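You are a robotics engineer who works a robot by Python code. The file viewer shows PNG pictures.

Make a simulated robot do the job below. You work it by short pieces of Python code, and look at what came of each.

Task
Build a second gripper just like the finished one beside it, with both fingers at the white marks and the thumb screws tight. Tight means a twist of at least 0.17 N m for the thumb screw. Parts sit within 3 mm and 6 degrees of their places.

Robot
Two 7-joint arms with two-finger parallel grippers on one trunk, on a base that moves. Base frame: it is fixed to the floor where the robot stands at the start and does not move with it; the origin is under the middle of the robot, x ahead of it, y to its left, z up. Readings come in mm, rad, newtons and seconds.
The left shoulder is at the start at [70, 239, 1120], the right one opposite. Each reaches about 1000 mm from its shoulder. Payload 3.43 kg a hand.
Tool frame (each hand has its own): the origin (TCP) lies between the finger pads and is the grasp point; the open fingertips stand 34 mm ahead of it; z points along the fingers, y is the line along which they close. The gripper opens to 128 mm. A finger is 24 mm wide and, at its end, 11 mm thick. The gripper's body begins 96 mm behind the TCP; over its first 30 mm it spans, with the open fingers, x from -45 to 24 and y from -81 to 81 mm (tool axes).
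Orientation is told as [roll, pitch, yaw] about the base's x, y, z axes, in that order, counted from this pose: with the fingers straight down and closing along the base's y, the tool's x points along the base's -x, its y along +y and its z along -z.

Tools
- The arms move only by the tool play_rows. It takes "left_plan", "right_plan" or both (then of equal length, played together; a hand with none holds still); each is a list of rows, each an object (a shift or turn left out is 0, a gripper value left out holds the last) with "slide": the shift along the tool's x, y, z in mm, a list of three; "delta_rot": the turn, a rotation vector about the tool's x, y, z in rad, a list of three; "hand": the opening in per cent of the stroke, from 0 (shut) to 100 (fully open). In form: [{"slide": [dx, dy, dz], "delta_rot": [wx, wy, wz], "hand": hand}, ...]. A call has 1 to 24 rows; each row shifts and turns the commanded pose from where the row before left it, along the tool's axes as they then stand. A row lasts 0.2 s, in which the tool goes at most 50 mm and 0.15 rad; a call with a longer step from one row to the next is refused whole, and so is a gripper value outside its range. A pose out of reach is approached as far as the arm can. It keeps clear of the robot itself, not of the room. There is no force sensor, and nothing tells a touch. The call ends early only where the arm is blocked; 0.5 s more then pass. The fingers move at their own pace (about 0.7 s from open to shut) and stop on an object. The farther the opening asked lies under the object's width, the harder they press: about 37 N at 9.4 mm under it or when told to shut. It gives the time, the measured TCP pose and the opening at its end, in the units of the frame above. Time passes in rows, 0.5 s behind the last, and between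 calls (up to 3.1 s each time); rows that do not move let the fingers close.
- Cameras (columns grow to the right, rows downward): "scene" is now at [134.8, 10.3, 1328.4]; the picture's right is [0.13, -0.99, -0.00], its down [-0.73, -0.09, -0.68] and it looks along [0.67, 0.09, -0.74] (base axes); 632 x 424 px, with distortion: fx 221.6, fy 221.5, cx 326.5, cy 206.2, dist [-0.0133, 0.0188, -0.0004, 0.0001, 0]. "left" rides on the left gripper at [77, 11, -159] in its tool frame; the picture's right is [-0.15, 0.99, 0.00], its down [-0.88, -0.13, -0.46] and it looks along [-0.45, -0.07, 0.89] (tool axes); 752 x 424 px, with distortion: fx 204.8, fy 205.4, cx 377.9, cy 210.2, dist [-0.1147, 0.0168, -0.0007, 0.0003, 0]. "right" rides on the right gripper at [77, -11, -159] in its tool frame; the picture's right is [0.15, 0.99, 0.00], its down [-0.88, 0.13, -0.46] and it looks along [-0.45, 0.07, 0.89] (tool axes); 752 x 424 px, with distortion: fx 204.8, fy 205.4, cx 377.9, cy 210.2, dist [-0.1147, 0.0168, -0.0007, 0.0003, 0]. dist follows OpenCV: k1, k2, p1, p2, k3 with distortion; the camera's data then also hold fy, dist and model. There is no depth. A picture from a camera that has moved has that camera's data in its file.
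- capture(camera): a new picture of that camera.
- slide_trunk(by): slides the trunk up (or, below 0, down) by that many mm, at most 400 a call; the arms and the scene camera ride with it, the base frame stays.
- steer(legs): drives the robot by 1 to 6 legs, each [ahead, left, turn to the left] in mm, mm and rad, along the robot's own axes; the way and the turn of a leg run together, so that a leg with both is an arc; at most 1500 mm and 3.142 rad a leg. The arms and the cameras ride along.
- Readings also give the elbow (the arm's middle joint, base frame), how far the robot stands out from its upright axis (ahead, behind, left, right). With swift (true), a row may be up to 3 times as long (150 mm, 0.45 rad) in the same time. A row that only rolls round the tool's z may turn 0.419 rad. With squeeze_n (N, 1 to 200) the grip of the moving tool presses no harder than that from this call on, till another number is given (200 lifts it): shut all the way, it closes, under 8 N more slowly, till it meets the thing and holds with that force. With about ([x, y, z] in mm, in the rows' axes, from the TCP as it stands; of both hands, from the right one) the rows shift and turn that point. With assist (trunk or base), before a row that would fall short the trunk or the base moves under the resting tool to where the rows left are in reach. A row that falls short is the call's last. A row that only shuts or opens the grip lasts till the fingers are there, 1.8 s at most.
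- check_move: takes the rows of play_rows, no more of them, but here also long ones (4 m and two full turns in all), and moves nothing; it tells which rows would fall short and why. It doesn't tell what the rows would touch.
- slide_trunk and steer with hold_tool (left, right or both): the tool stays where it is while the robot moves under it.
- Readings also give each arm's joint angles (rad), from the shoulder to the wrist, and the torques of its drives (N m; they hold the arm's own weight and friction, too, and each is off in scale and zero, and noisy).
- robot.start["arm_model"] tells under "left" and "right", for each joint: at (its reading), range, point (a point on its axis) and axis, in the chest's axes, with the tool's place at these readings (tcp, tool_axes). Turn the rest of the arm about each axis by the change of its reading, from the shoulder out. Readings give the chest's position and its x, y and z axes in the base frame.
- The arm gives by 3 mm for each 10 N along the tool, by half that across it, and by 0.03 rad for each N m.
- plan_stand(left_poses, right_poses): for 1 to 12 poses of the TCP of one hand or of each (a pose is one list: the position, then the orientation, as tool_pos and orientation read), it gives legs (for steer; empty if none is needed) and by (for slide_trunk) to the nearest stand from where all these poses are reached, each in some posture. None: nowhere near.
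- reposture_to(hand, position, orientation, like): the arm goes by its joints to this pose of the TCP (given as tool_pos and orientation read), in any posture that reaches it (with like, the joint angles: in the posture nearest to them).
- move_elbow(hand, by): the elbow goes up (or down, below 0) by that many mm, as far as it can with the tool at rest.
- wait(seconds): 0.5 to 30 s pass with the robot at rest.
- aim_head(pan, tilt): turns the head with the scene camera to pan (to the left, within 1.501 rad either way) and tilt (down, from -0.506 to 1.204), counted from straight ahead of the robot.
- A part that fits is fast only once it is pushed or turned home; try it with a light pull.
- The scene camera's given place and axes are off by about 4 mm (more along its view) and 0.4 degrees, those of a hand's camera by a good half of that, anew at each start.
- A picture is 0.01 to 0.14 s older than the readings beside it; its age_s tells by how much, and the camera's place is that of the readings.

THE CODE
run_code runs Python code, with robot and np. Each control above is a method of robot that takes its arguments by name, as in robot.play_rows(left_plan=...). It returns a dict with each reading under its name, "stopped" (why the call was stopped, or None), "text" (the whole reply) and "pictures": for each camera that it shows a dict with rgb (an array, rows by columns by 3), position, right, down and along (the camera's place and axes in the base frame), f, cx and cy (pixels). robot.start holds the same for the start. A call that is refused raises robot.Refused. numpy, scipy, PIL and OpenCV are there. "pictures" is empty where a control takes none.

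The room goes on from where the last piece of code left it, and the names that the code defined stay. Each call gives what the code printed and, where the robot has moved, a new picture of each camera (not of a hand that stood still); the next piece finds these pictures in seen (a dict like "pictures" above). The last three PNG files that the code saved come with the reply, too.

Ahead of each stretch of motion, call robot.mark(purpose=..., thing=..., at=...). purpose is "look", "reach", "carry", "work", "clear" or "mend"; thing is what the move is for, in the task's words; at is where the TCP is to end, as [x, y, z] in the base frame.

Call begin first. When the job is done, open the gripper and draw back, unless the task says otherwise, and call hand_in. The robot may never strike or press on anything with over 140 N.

Request:
begin()

```text
The code runs in /workdir/runs/start0.
clock: 0.0
left_tool_pos: [476.9, 213.3, 1148.1]
left_orientation: [-0.001, 0.002, 0.001]
left_grip_width: 128.5
left_joint angles: [1.861, 0.726, -1.166, 1.972, 2.04, -2.009, 1.398]
left_joint torques: [24.7, -3.54, 7.26, -1.13, 0.14, -0.02, 0.17]
left_elbow: [390.3, 498.1, 1228.0]
right_tool_pos: [484.1, -197.4, 1194.7]
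right_orientation: [-0.001, 0.001, 0.001]
right_grip_width: 128.0
right_joint angles: [1.995, 0.674, -1.243, 1.855, -1.042, 2.009, -1.782]
right_joint torques: [20.74, -3.39, 8.29, -3.71, 0.15, 0.12, 0.14]
right_elbow: [386.3, -483.1, 1275.5]
trunk travel left (down, up): [-600.0, 340.0]
robot x, y, heading: [0.9, 1.8, -0.0]
stands out: [531.0, 299.0, 582.0, 562.0]
chest position: [4.4, -0.1, 1118.7]
chest axes: [[1.0, 0.0, -0.0039], [0.0, 1.0, -0.0001], [0.0039, 0.0001, 1.0]]
head pan, tilt: [0.127, 0.826]
at 0 s; pictures: scene, right, left
```

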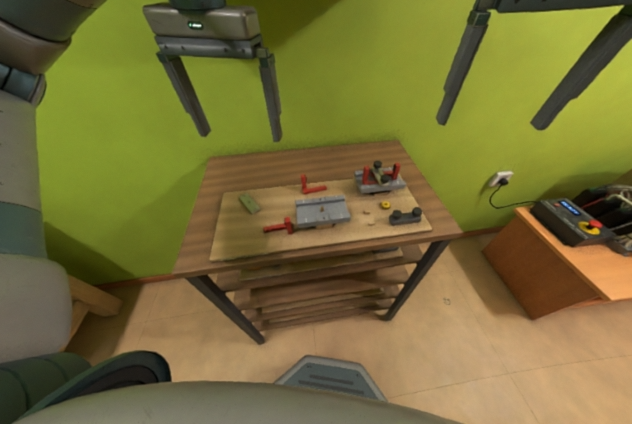

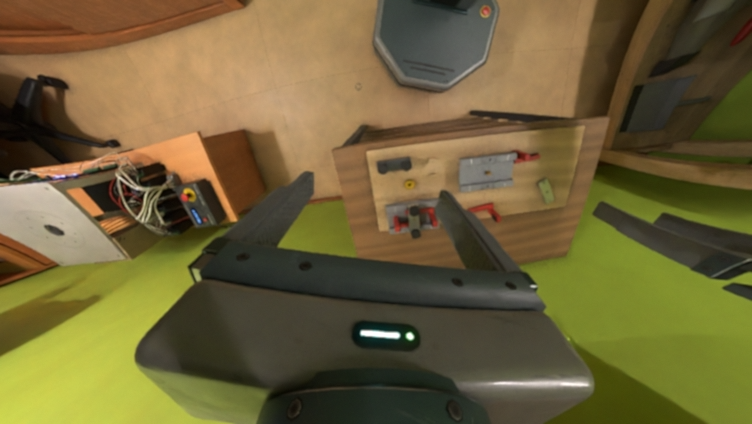

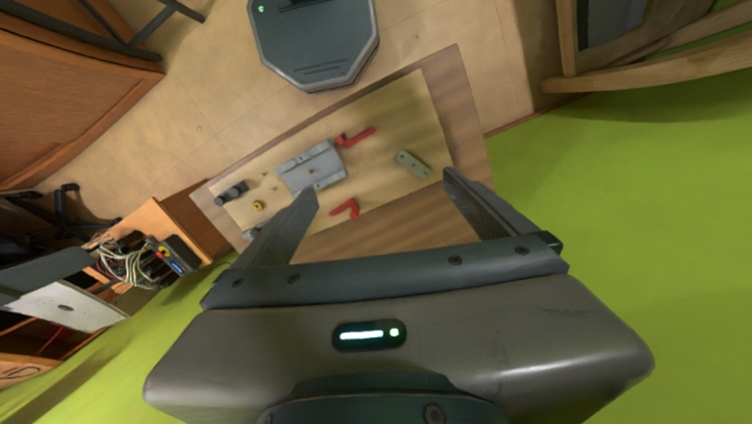

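```python
import cv2, json
from PIL import Image
print(robot.start.keys())
for k,v in robot.start['pictures'].items():
    print(k,{a:(b if a!='rgb' else b.shape) for a,b in v.items()})
print(robot.start['arm_model'])
def crop(p,box,s,name):
    im=Image.fromarray(p['rgb']).crop(box); im=im.resize((im.width*s,im.height*s),Image.LANCZOS); im.save(name)
P=robot.start['pictures']
crop(P['scene'],(200,140,450,270),5,'a.png')
crop(P['right'],(350,110,600,260),5,'b.png')
crop(P['left'],(200,80,460,250),5,'c.png')
```

```text
dict_keys(['stopped', 'text', 'clock', 'left_tool_pos', 'left_orientation', 'left_grip_width', 'left_joint angles', 'left_joint torques', 'left_elbow', 'right_tool_pos', 'right_orientation', 'right_grip_width', 'right_joint angles', 'right_joint torques', 'right_elbow', 'trunk travel left (down, up)', 'robot x, y, heading', 'stands out', 'chest position', 'chest axes', 'head pan, tilt', 'pictures', 'arm_model'])
scene {'position': array([ 134.8,   10.3, 1328.4]), 'right': array([ 1.270e-01, -9.919e-01, -4.000e-04]), 'down': array([-0.7311, -0.0933, -0.6759]), 'along': array([ 0.6703,  0.0861, -0.737 ]), 'f': 221.6, 'cx': 326.5, 'cy': 206.2, 'fy': 221.5, 'dist': array([-0.0133,  0.0188, -0.0004,  0.0001,  0.    ]), 'model': 'radial', 'age_s': 0.039, 'rgb': (424, 632, 3)}
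right {'position': array([ 407.2, -209.2, 1353.6]), 'right': array([-1.458e-01,  9.893e-01,  5.000e-04]), 'down': array([0.8813, 0.1297, 0.4545]), 'along': array([ 0.4496,  0.0666, -0.8908]), 'f': 204.8, 'cx': 377.9, 'cy': 210.2, 'fy': 205.4, 'dist': array([-0.1147,  0.0168, -0.0007,  0.0003,  0.    ]), 'model': 'radial', 'age_s': 0.029, 'rgb': (424, 752, 3)}
left {'position': array([ 401. ,  222.8, 1306.7]), 'right': array([0.1449, 0.9894, 0.0011]), 'down': array([ 0.8818, -0.1295,  0.4535]), 'along': array([ 0.4489, -0.0647, -0.8913]), 'f': 204.8, 'cx': 377.9, 'cy': 210.2, 'fy': 205.4, 'dist': array([-0.1147,  0.0168, -0.0007,  0.0003,  0.    ]), 'model': 'radial', 'age_s': 0.025, 'rgb': (424, 752, 3)}
{'left': {'at': [1.86035, 0.72606, -1.16605, 1.97292, 2.04046, -2.00905, 1.39836], 'range': [[-1.15192, 2.96706], [-0.40143, 2.56563], [-2.56563, 2.56563], [0.03491, 2.51327], [-2.86234, 2.86234], [-2.00713, 2.00713], [-3.00197, 3.00197]], 'point': [[65.6, 163.2, 0.6], [65.6, 239.3, 0.6], [157.6, 324.7, 28.4], [387.7, 501.3, 111.4], [431.6, 416.3, 170.7], [466.5, 212.1, 267.9], [466.9, 212.1, 212.9]], 'axis': [[0.0, -1.0, -0.0001], [-0.2892, -0.0001, 0.9573], [-0.7159, -0.6639, -0.2163], [0.5161, -0.2945, -0.8043], [-0.1525, 0.8924, -0.4246], [-0.9851, -0.1716, -0.0067], [-0.0067, -0.0009, 1.0]], 'slides': [False, False, False, False, False, False, False], 'tcp': [468.1, 212.3, 31.9], 'tool_axes': [[-1.0, 0.0, -0.0067], [0.0, 1.0, 0.0009], [0.0067, 0.0009, -1.0]]}, 'right': {'at': [1.99439, 0.67405, -1.24233, 1.85581, -1.04196, 2.00905, -1.78285], 'range': [[-1.15192, 2.96706], [-0.40143, 2.56563], [-2.56563, 2.56563], [0.03491, 2.51327], [-2.86234, 2.86234], [-2.00713, 2.00713], [-3.00197, 3.00197]], 'point': [[65.6, -163.4, 0.6], [65.6, -239.5, 0.6], [157.0, -319.7, 42.2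], [383.4, -482.8, 156.9], [429.6, -400.2, 217.8], [472.6, -197.6, 315.3], [472.9, -197.6, 260.3]], 'axis': [[0.0, -1.0, -0.0001], [0.4145, 0.0001, -0.91], [0.7111, -0.6241, 0.3238], [-0.5755, -0.2521, 0.778], [0.1876, 0.8852, 0.4256], [-0.9776, 0.2104, -0.0066], [0.0067, 0.0, -1.0]], 'slides': [False, False, False, False, False, False, False], 'tcp': [474.2, -197.6, 79.3], 'tool_axes': [[-1.0, -0.0001, -0.0067], [-0.0001, 1.0, 0.0], [0.0067, 0.0, -1.0]]}}
at 0 s; pictures: a.png, b.png, c.png
```

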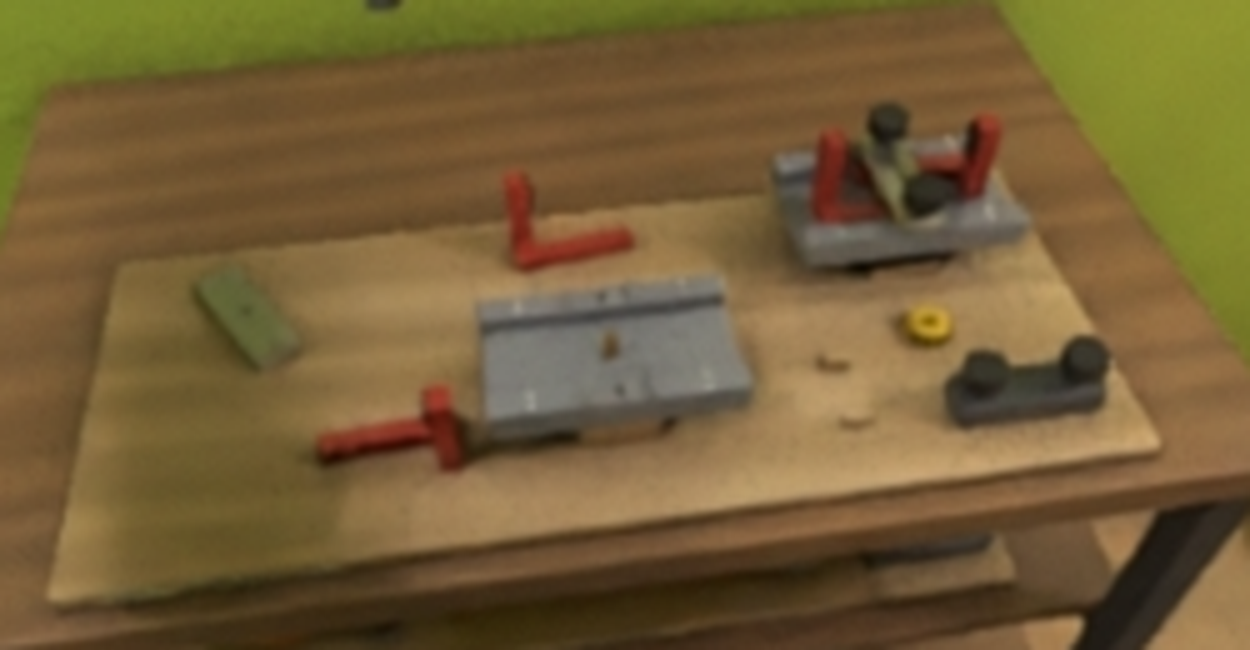

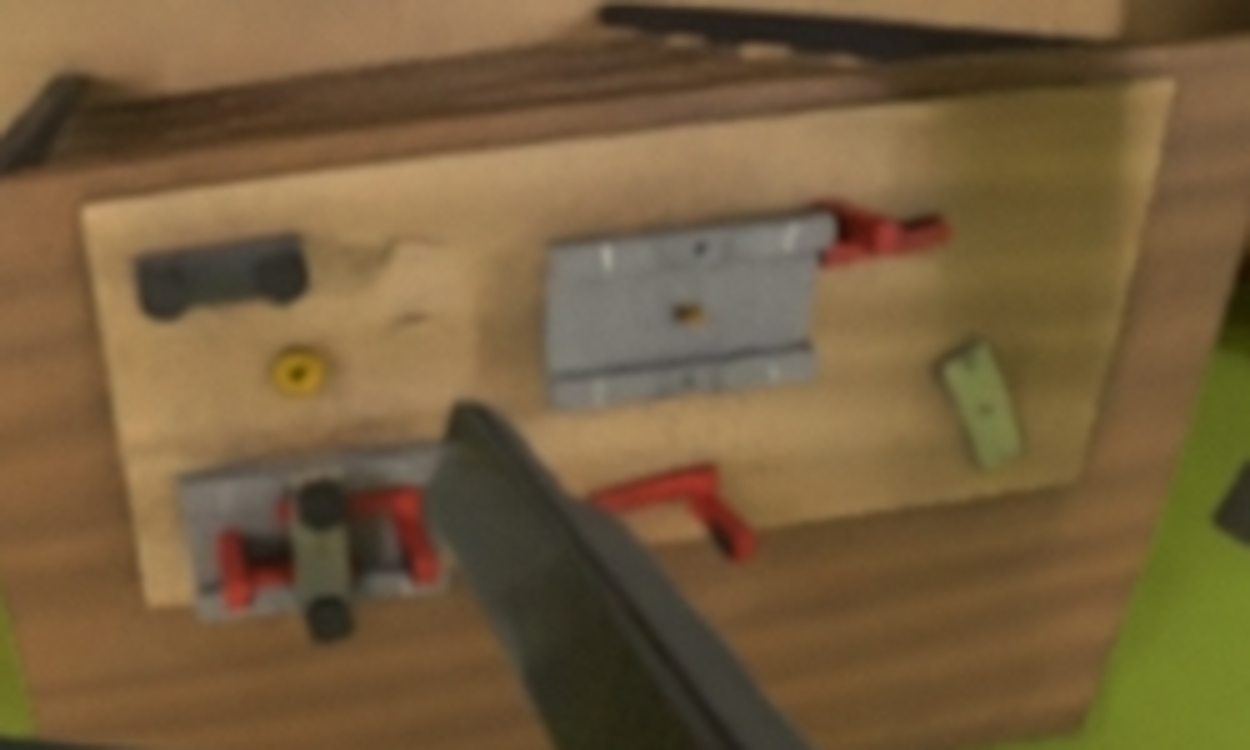

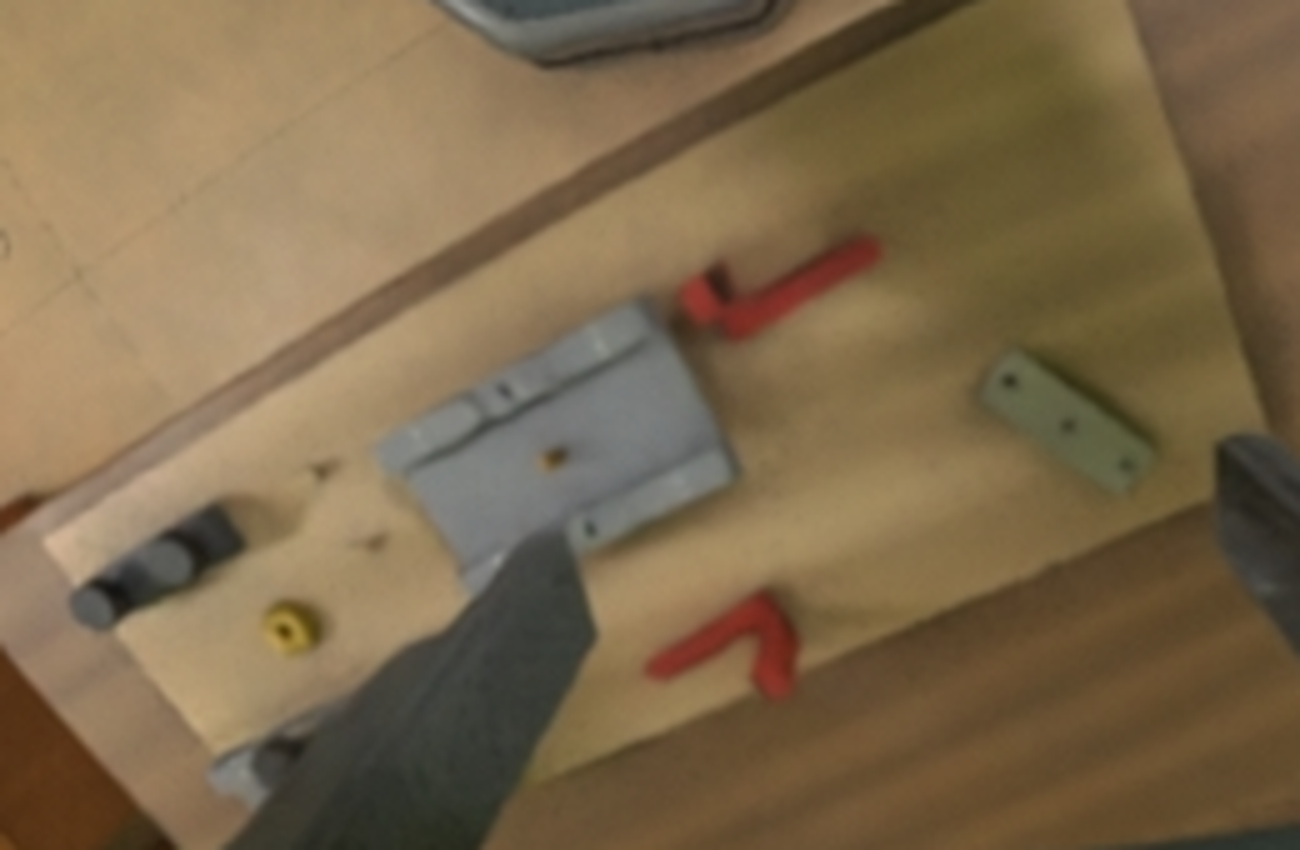

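```python
from scipy.spatial.transform import Rotation as Rot
from scipy.optimize import least_squares
np.set_printoptions(precision=2,suppress=True,linewidth=160)
def K_(p): return np.array([[p['f'],0,p['cx']],[0,p.get('fy',p['f']),p['cy']],[0,0,1.]])
def Rc(p):
    M=np.array([p['right'],p['down'],p['along']],float); U,S,Vt=np.linalg.svd(M); return U@Vt
def ray(p,uv):
    xy=cv2.undistortPointsIter(np.array([[uv]],float),K_(p),np.array(p['dist'],float),None,None,(3,200,1e-10))[0,0]
    d=Rc(p).T@np.array([xy[0],xy[1],1.]); return np.array(p['position'],float),d/np.linalg.norm(d)
def proj(p,X):
    X=np.atleast_2d(np.array(X,float)); c=(X-p['position'])@Rc(p).T
    uv,_=cv2.projectPoints(c,np.zeros(3),np.zeros(3),K_(p),np.array(p['dist'],float)); return uv[:,0]
def onz(p,uv,z):
    o,d=ray(p,uv); return o+d*(z-o[2])/d[2]
def tri(obs):
    A=np.zeros((3,3));b=np.zeros(3)
    for p,uv in obs:
        o,d=ray(p,uv); M=np.eye(3)-np.outer(d,d); A+=M;b+=M@o
    X=np.linalg.solve(A,b)
    return X,[np.round(proj(p,X)[0]-uv,1).tolist() for p,uv in obs]
def S(u,v): return (P['scene'],(200+u/5-.5,140+v/5-.5))
def Rr(u,v): return (P['right'],(350+u/5-.5,110+v/5-.5))
def L(u,v): return (P['left'],(200+u/5-.5,80+v/5-.5))
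pts={'gear':[S(929,320),Rr(298,373),L(285,631)],
'pin top':[S(609,338),Rr(688,315),L(548,461)],
'cover mid':[S(247,312),Rr(985,408),L(1068,426)],
'hole near':[S(620,389),Rr(699,246),L(504,390)],
'hole far':[S(603,296),Rr(688,381),L(590,528)],
'screwA':[S(985,368),Rr(281,277),L(168,566)],
'screwB':[S(1085,354),Rr(165,295),L(93,606)],
'board near right':[S(1160,445),Rr(83,208),L(42,540)],
'board near left':[S(50,602),Rr(1173,80)],
'board far left':[S(118,265),Rr(1078,482)],
'f1 top':[S(516,180),Rr(742,545),L(773,682)],
'f1 end':[S(632,236),L(650,672)],
'f2 top':[S(436,396),Rr(885,237),L(700,300)],
'f2 end':[S(320,445),Rr(945,228),L(878,248)],
'ref screw near':[S(928,192),Rr(321,503)],
'ref screw far':[S(888,118),Rr(329,621)],
'spot1':[S(832,362),Rr(408,320),L(372,544)],
}
for k,o in pts.items(): print(k,*tri(o))
```

```text
gear [ 567.58 -102.    876.41] [[1.3, 2.5], [2.1, 1.1], [-0.4, 1.9]]
pin top [500.09  66.86 909.87] [[1.4, 3.3], [3.0, 1.2], [-0.4, 2.7]]
cover mid [526.14 279.01 875.43] [[0.2, 2.5], [2.1, 0.9], [-1.1, 2.3]]
hole near [468.31  57.99 911.12] [[1.0, 2.9], [2.5, 1.1], [-0.5, 2.4]]
hole far [530.08  76.22 910.52] [[0.6, 2.6], [2.1, 0.8], [-0.6, 2.5]]
screwA [ 516.27 -124.45  901.27] [[2.2, 1.9], [2.3, 1.4], [0.2, 0.9]]
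screwB [ 530.9  -174.97  901.55] [[1.9, 2.2], [2.3, 0.8], [-0.1, 1.9]]
board near right [ 503.44 -217.79  868.86] [[1.7, 2.0], [2.1, 0.5], [-0.0, 1.9]]
board near left [347.2  303.93 870.49] [[1.5, 1.7], [1.7, 1.3]]
board far left [560.97 369.86 871.44] [[1.1, 1.4], [1.4, 1.2]]
f1 top [609.83 138.28 915.06] [[0.6, 2.8], [2.1, 1.1], [-0.7, 2.3]]
f1 end [608.48  75.85 887.4 ] [[-1.0, 0.9], [-1.0, 1.4]]
f2 top [447.16 143.18 917.38] [[0.9, 3.1], [2.9, 1.2], [-0.8, 2.7]]
f2 end [441.85 208.89 874.17] [[0.4, 3.1], [2.4, 1.7], [-1.3, 2.1]]
ref screw near [609.46 -92.14 936.41] [[1.4, 1.5], [1.6, 1.8]]
ref screw far [673.35 -72.72 935.73] [[1.3, 1.6], [1.6, 1.9]]
spot1 [536.58 -49.5  864.82] [[1.0, 3.5], [2.6, 1.5], [-1.0, 2.7]]
at 0 s; pictures: none, as the robot has not moved
```

```python
R0=np.diag([-1.,1,-1])
def Rof(o): return Rot.from_euler('xyz',o).as_matrix()@R0
def Oof(R): return Rot.from_matrix(R@R0).as_euler('xyz')
def Ry(yaw_deg,pitch_deg=0,roll_deg=0): return Rof(np.radians([roll_deg,pitch_deg,yaw_deg]))
last=dict(robot.start)
def pose(h,r=None):
    r=r or last; return np.array(r[h+'_tool_pos'],float),Rof(r[h+'_orientation'])
cmd={h:pose(h) for h in('left','right')}
grip={'left':100.,'right':100.}
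def pct(mm): return float(np.clip(mm/128*100,0,100))
def path_rows(h,poses,hands=None):
    p,R=cmd[h]; rows=[]
    for i,(q,Q) in enumerate(poses):
        r={'slide':(R.T@(q-p)).tolist(),'delta_rot':Rot.from_matrix(R.T@Q).as_rotvec().tolist()}
        if hands is not None and hands[i] is not None: r['hand']=float(hands[i])
        rows.append(r); p,R=q,Q
    return rows
def ease(n):
    t=np.arange(1,n+1)/n; return 0.5*t+0.5*(0.5-0.5*np.cos(np.pi*t))
def line(h,q,Q=None,n=None,vmax=35,wmax=0.13,start=None):
    p,R=start or cmd[h]; q=np.array(q,float); Q=R if Q is None else Q
    rv=Rot.from_matrix(R.T@Q).as_rotvec()
    if n is None: n=int(max(1,np.ceil(1.29*max(np.linalg.norm(q-p)/vmax,np.linalg.norm(rv)/wmax))))
    return [(p+(q-p)*s,R@Rot.from_rotvec(rv*s).as_matrix()) for s in ease(n)]
def report(r,hs=('left','right')):
    print('t',r['clock'],'stopped',r['stopped'])
    for h in hs:
        p,R=pose(h,r)
        print(h,p,'rpy',np.degrees(r[h+'_orientation']),'w',r[h+'_grip_width'],'| err',p-cmd[h][0],np.degrees(Rot.from_matrix(R@cmd[h][1].T).as_rotvec()))
        print('   q',np.array(r[h+'_joint angles']),'tq',np.array(r[h+'_joint torques']))
log=[]
def play(left=None,right=None,lh=None,rh=None,quiet=False,**kw):
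    global last
    n=max(len(left or []),len(right or [])); a={}
    for h,ps,hd in(('left',left,lh),('right',right,rh)):
        if ps is None: continue
        ps=list(ps)+[ps[-1]]*(n-len(ps))
        if hd is not None:
            if np.isscalar(hd): hd=[hd]*n
            hd=list(hd)+[hd[-1]]*(n-len(hd))
        a[h]=(ps,hd)
    r=robot.play_rows(**{h+'_plan':path_rows(h,*a[h]) for h in a},**kw)
    for h in a:
        cmd[h]=a[h][0][-1]
        if a[h][1] is not None and a[h][1][-1] is not None: grip[h]=a[h][1][-1]
    last=r; log.append(r)
    if not quiet or r['stopped']: report(r,tuple(a))
    if r['stopped']: print(r['text'])
    return r
rp=line('right',[567,-102,1000],Ry(16.7),n=9); lp=line('left',[470,200,1000],Ry(16.7),n=9)
print(robot.check_move(left_plan=path_rows('left',lp),right_plan=path_rows('right',rp))['text'])
c=[robot.capture(camera='scene') for i in range(3)]
print(c[0].keys()); print(c[0]['text'])
a,b=[x['pictures']['scene']['rgb'].astype(float) for x in c[:2]]
print(np.std(a-b))
```

```text
every row is in reach
dict_keys(['stopped', 'text', 'taken', 'pictures'])
taken
1.2998376059610584
at 0 s; pictures: scene
```

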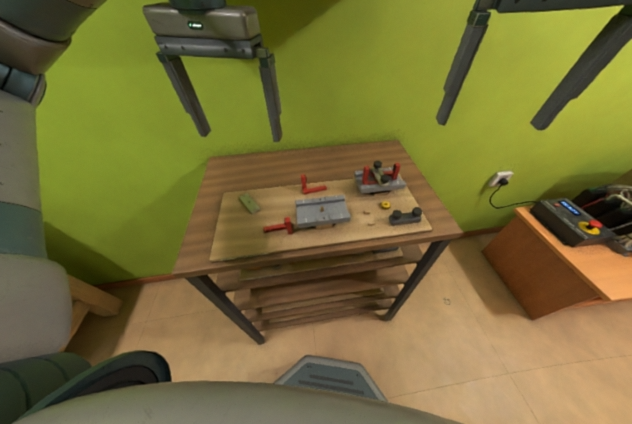

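```python
def cap(c,n=4):
    ps=[robot.capture(camera=c)['pictures'][c] for i in range(n)]
    p=dict(ps[-1]); p['rgb']=np.clip(np.mean([x['rgb'].astype(float) for x in ps],0).round(),0,255).astype(np.uint8)
    p['f32']=np.mean([x['rgb'].astype(np.float32) for x in ps],0)
    p['cam']=c
    if c!='scene': p['tool']=pose(c); p['w']=last[c+'_grip_width']
    return p
V={}
for c in('scene','left','right'): V[c[0].upper()+'0']=cap(c)
robot.mark(purpose='reach',thing='gear (right hand) and finger (left hand)',at=[567,-102,1000])
rp=line('right',[567,-102,1000],Ry(16.7),n=9); lp=line('left',[460,185,1000],Ry(5),n=9)
play(left=lp,right=rp)
for c in('scene','left','right'): V[c[0].upper()+'1']=cap(c)
crop(V['R1'],(230,90,630,290),4,'a.png'); crop(V['L1'],(150,60,550,290),4,'b.png')
```

```text
t 3.4 stopped None
left [459.8 182.7 999.5] rpy [ 0.23 -0.17  5.1 ] w 128.5 | err [-0.2 -2.3 -0.5] [ 0.24 -0.15  0.1 ]
   q [ 1.8   0.76 -1.48  2.22  1.85 -1.67  1.57] tq [24.9  -2.9   7.85 -0.8   0.18 -0.04  0.19]
right [ 566.4 -101.8 1000.4] rpy [ 0.17 -0.23 16.62] w 128.0 | err [-0.6  0.2  0.4] [ 0.23 -0.17 -0.08]
   q [ 1.81  0.52 -1.57  1.83 -1.34  1.63 -2.1 ] tq [24.38 -1.44 10.76 -2.58  0.18  0.22  0.21]
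at 3 s; pictures: scene, right, left, a.png, b.png
```

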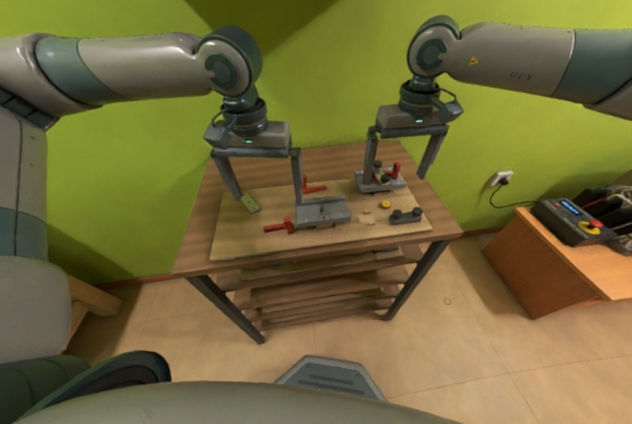

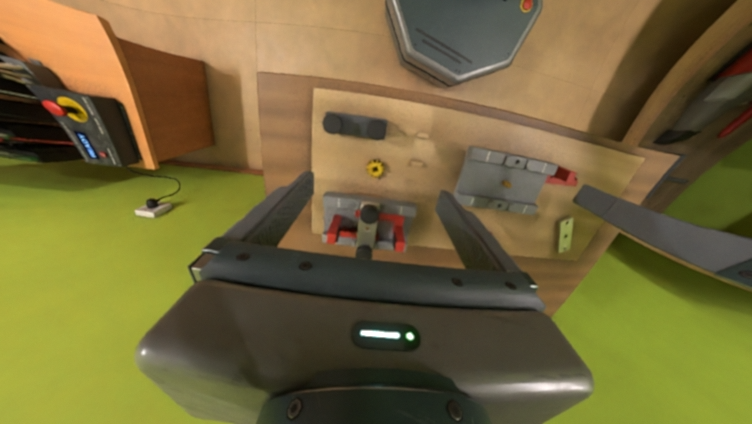

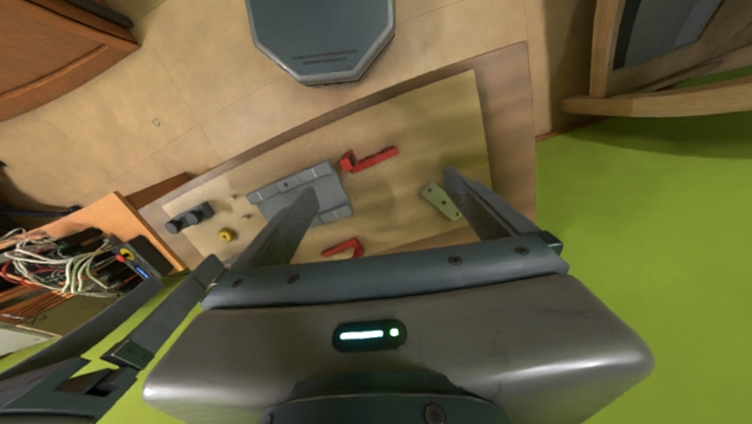

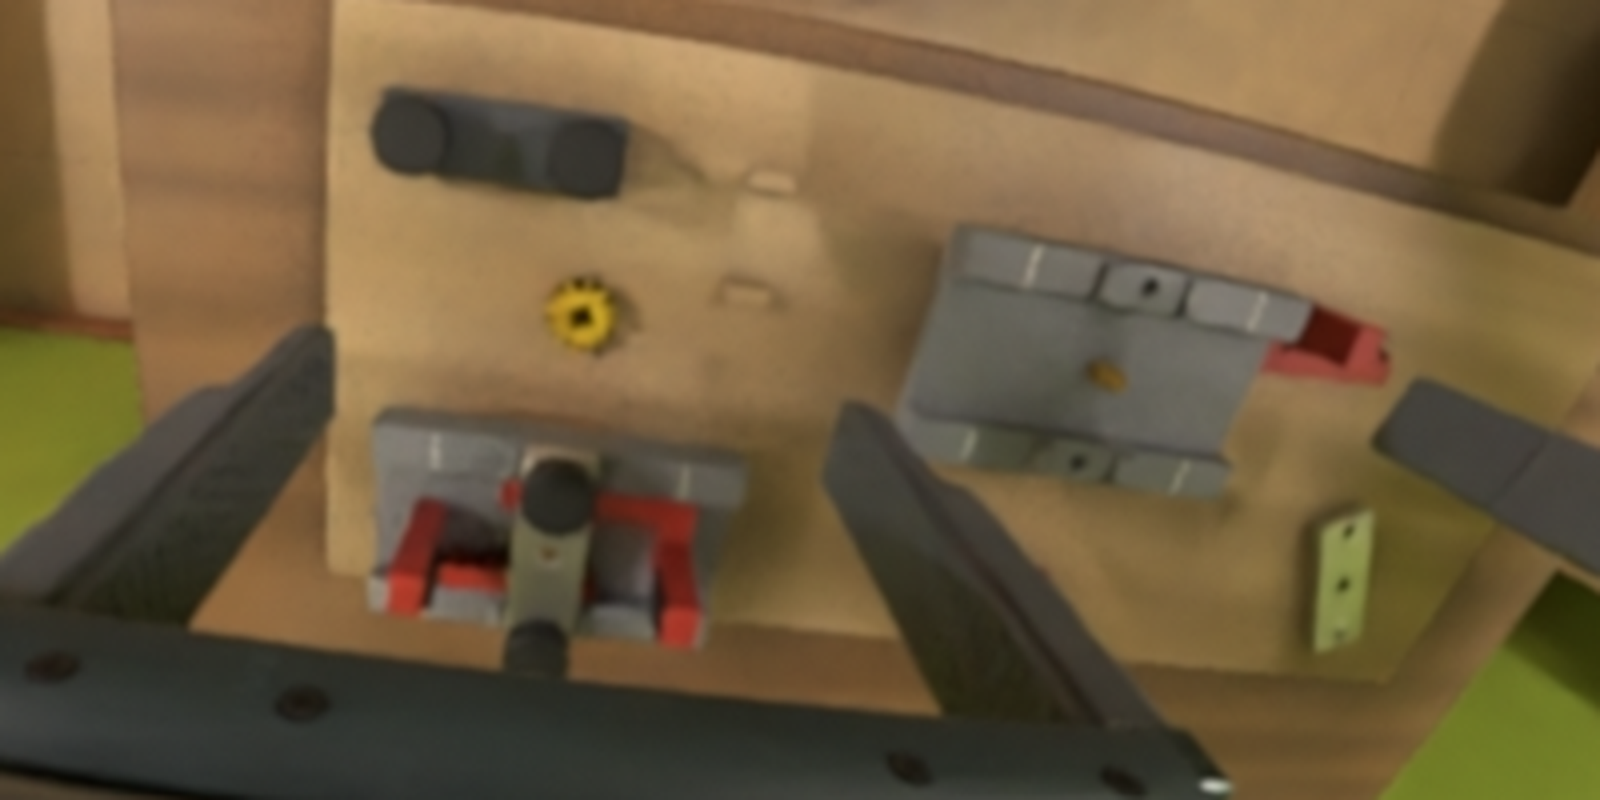

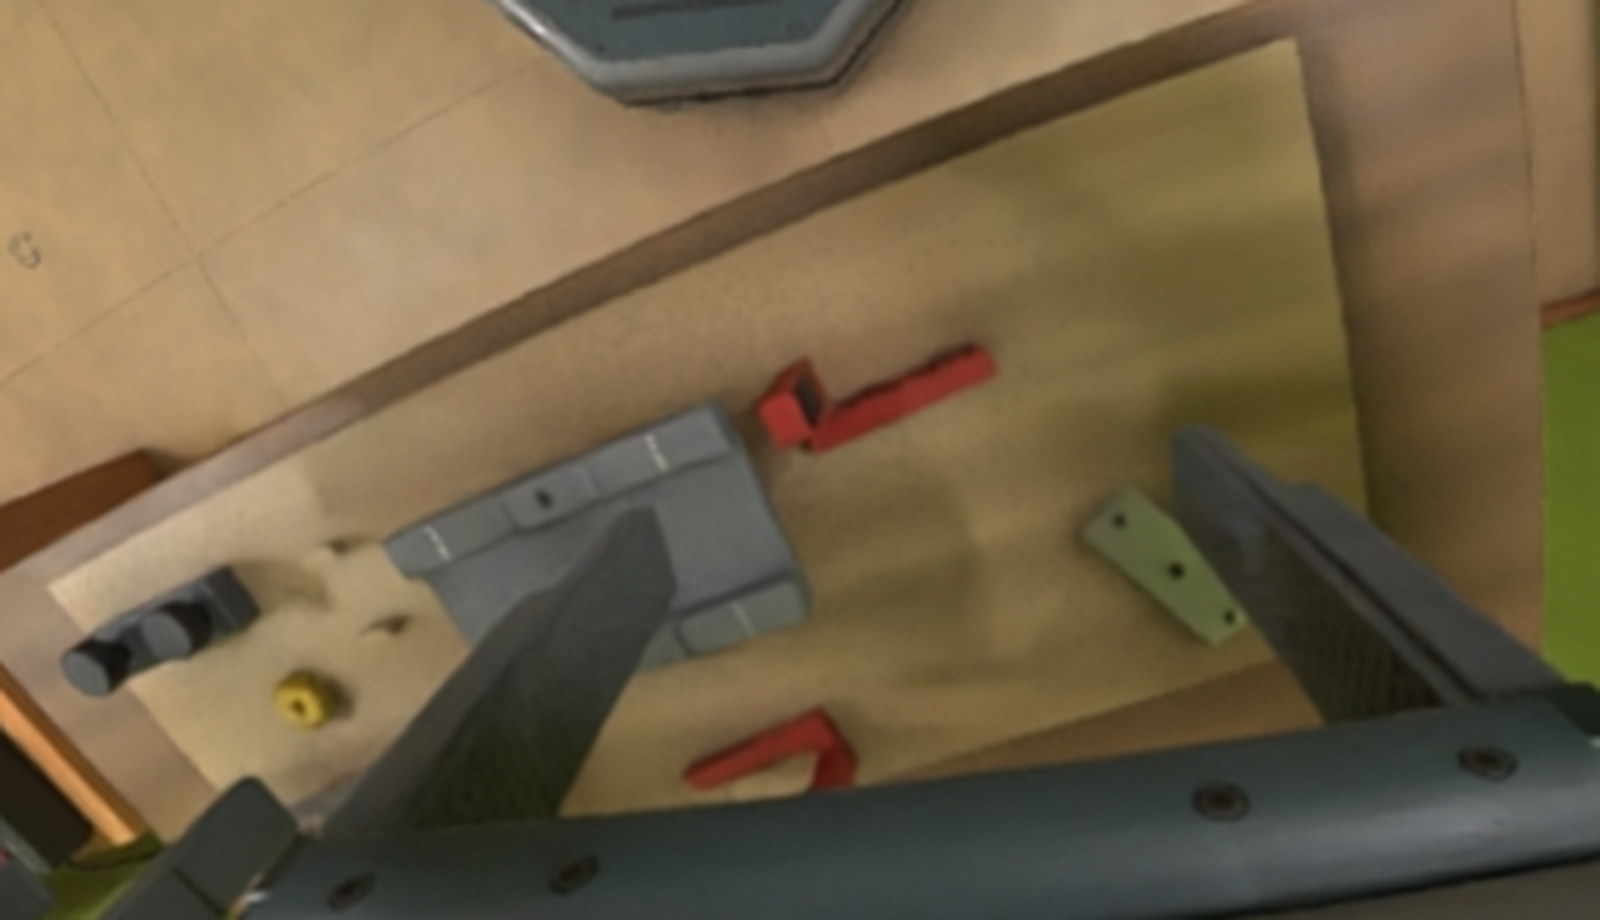

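```python
from PIL import ImageDraw
def sharp(a,amt=1.0,s=1.0):
    a=a.astype(np.float32); return np.clip(a+amt*(a-cv2.GaussianBlur(a,(0,0),s)),0,255)
def zoom(p,box,s,name=None,amt=1.0,gam=1.0,marks=None,step=10):
    a=sharp(p.get('f32',p['rgb']),amt); a=255*(a/255)**gam
    x0,y0,x1,y1=box
    M=np.array([[1/s,0,x0],[0,1/s,y0]],float)
    im=cv2.warpAffine(a.astype(np.float32),M,(int((x1-x0)*s),int((y1-y0)*s)),flags=cv2.INTER_LANCZOS4|cv2.WARP_INVERSE_MAP)
    im=Image.fromarray(np.clip(im,0,255).astype(np.uint8)); d=ImageDraw.Draw(im)
    for x in range(-(-x0//step)*step,x1,step): d.line([((x-x0)*s,0),((x-x0)*s,8)],fill=(0,255,255)); d.text(((x-x0)*s+2,8),str(x),fill=(0,255,255))
    for y in range(-(-y0//step)*step,y1,step): d.line([(0,(y-y0)*s),(8,(y-y0)*s)],fill=(0,255,255)); d.text((10,(y-y0)*s-5),str(y),fill=(0,255,255))
    if marks is not None:
        for u,v in marks:
            X,Y=(u-x0)*s,(v-y0)*s; d.ellipse([X-1.5,Y-1.5,X+1.5,Y+1.5],fill=(0,255,0))
    if name: im.save(name)
    return im
V['R1']=cap('right',12); V['L1']=cap('left',12); V['S1']=cap('scene',12)
zoom(V['R1'],(310,150,430,265),10,'a.png',gam=.8)
zoom(V['R1'],(445,135,590,260),9,'b.png',gam=.8)
zoom(V['S1'],(255,150,430,245),8,'c.png',gam=.8)
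```

```text
at 3 s; pictures: a.png, b.png, c.png
```

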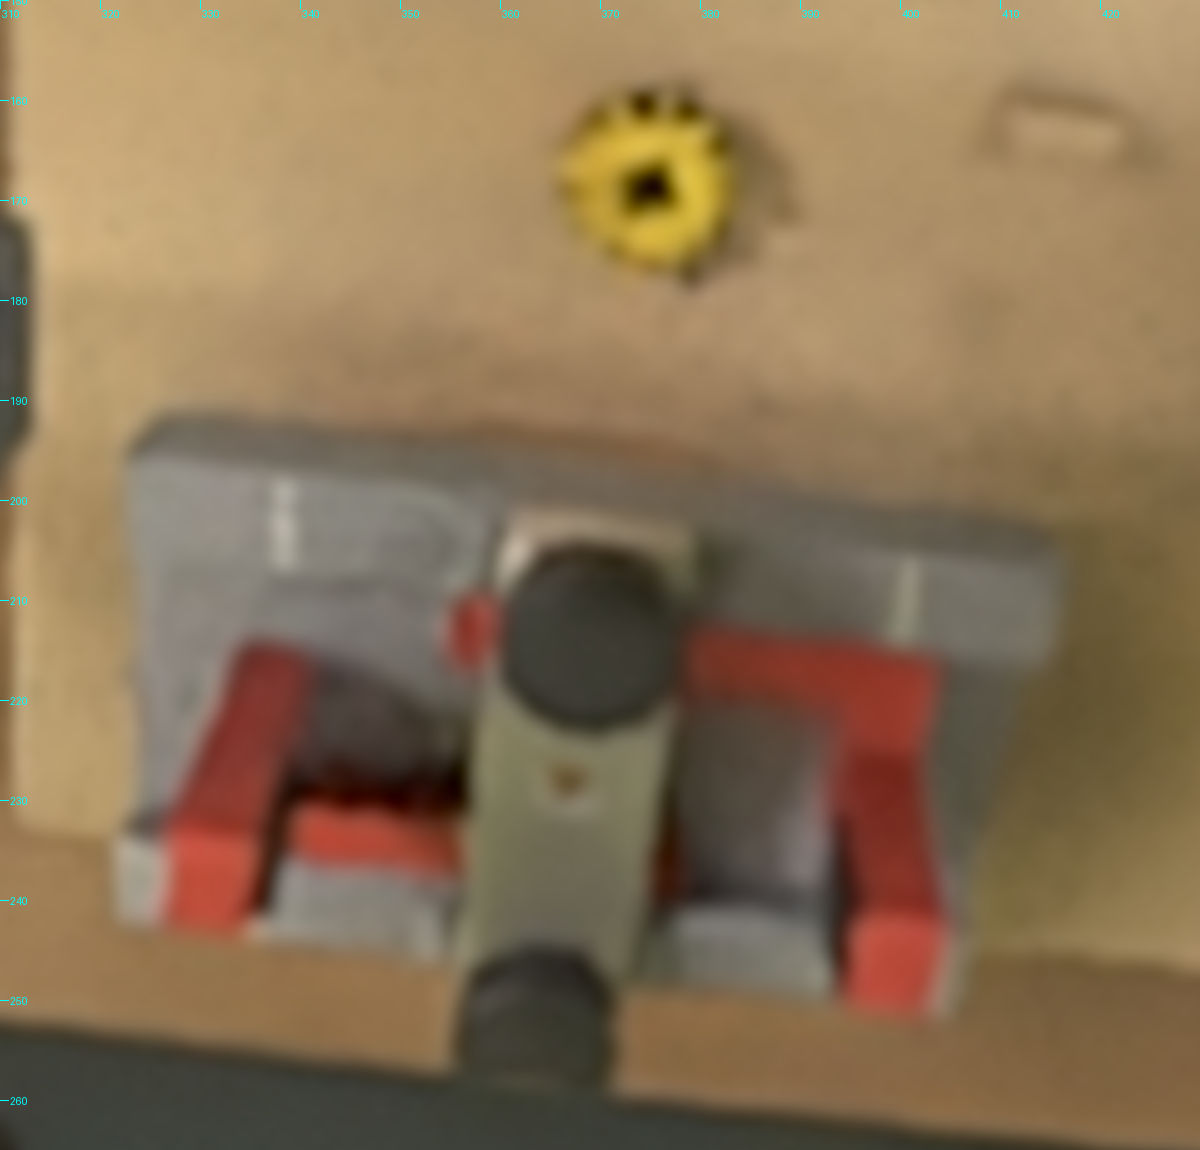

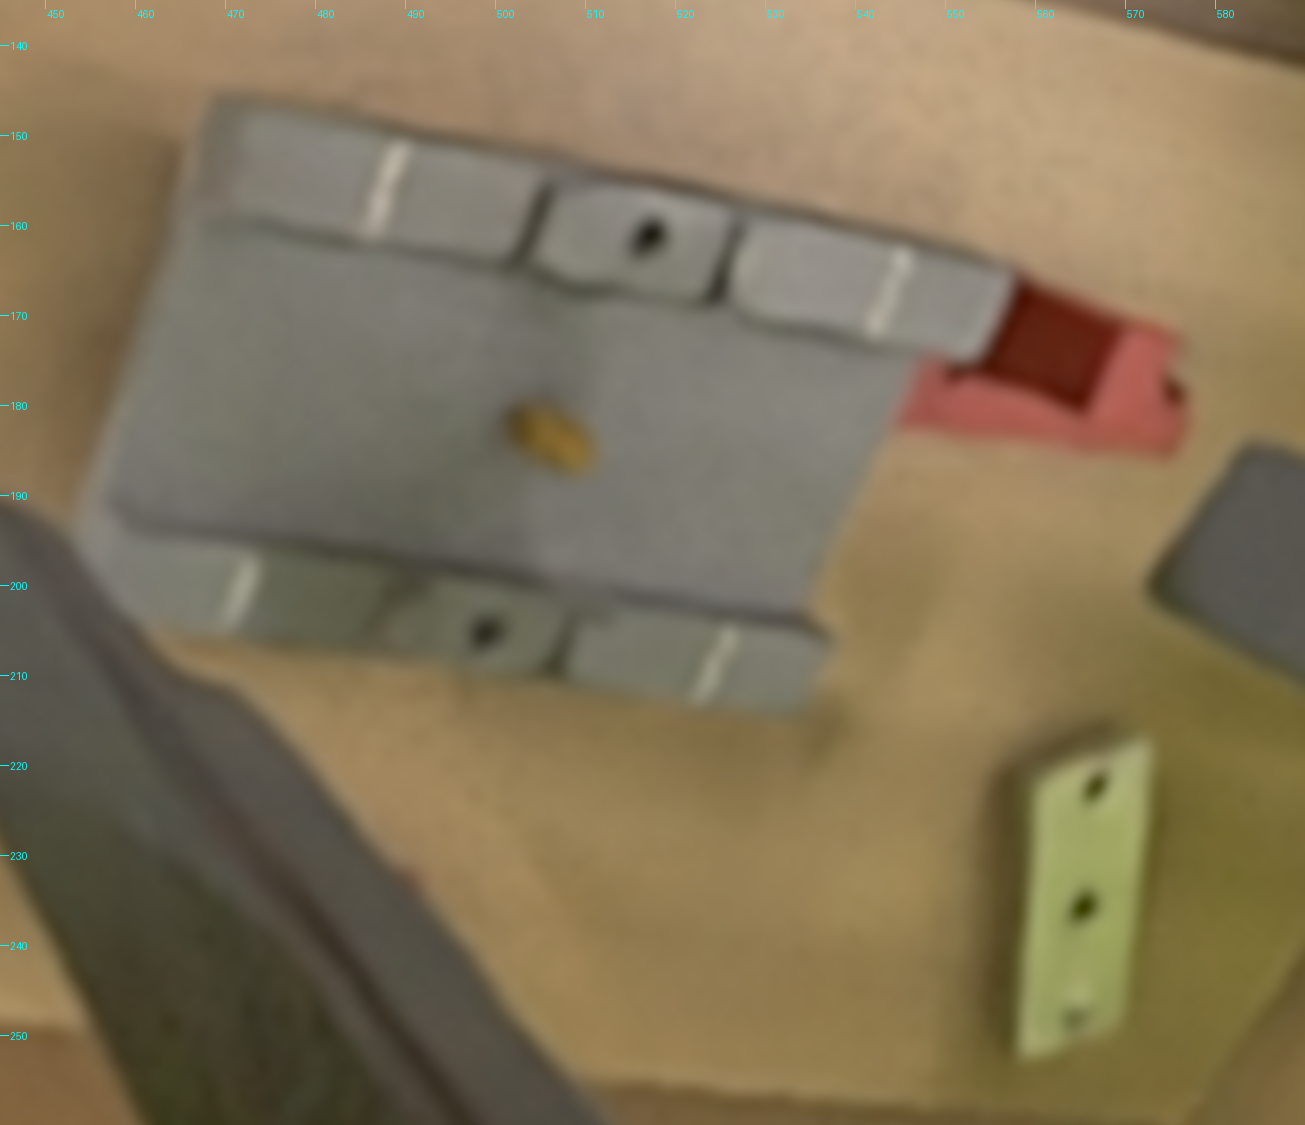

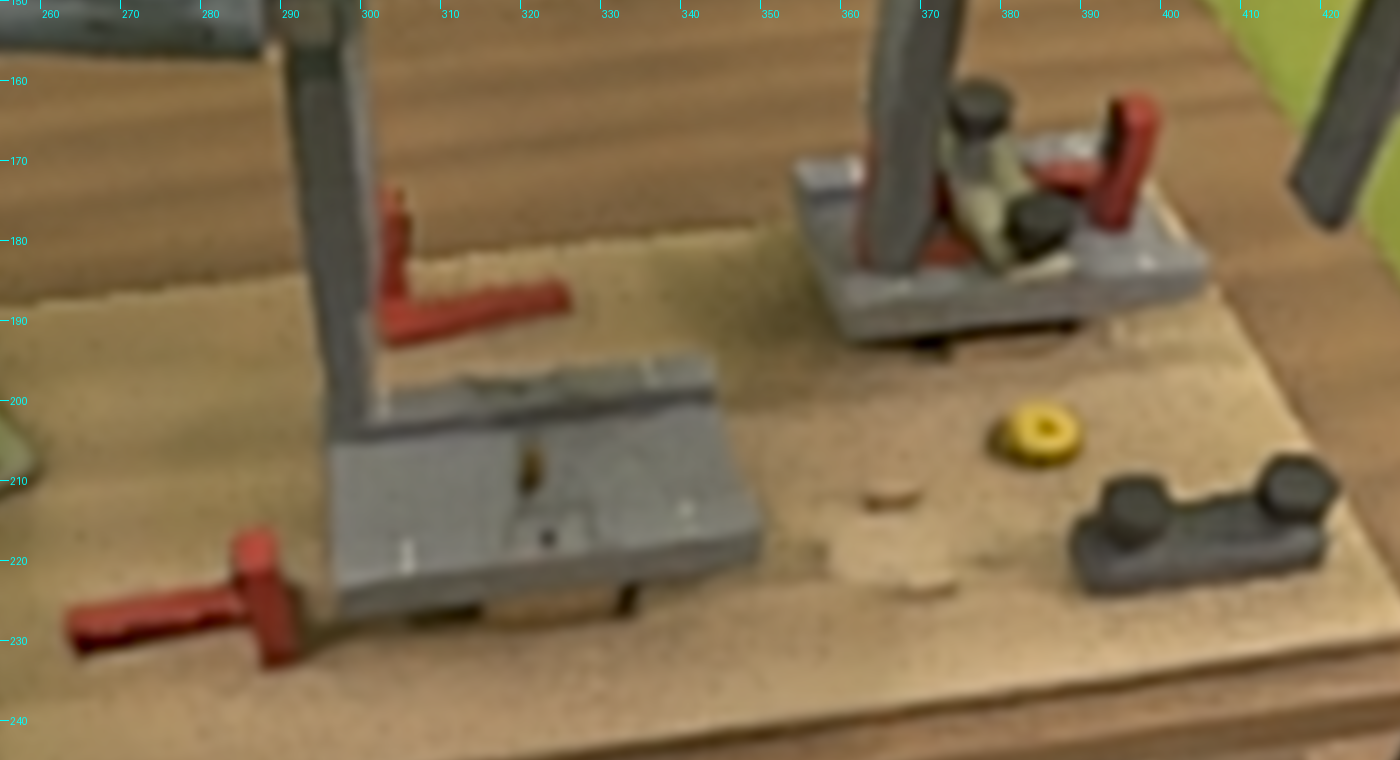

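```python
zoom(V['L1'],(210,135,410,265),7,'a.png',gam=.8)
zoom(V['L0'],(210,120,440,230),6,'b.png',gam=.8)
zoom(V['R0'],(370,140,560,245),7,'c.png',gam=.8)
```

```text
at 3 s; pictures: a.png, b.png, c.png
```

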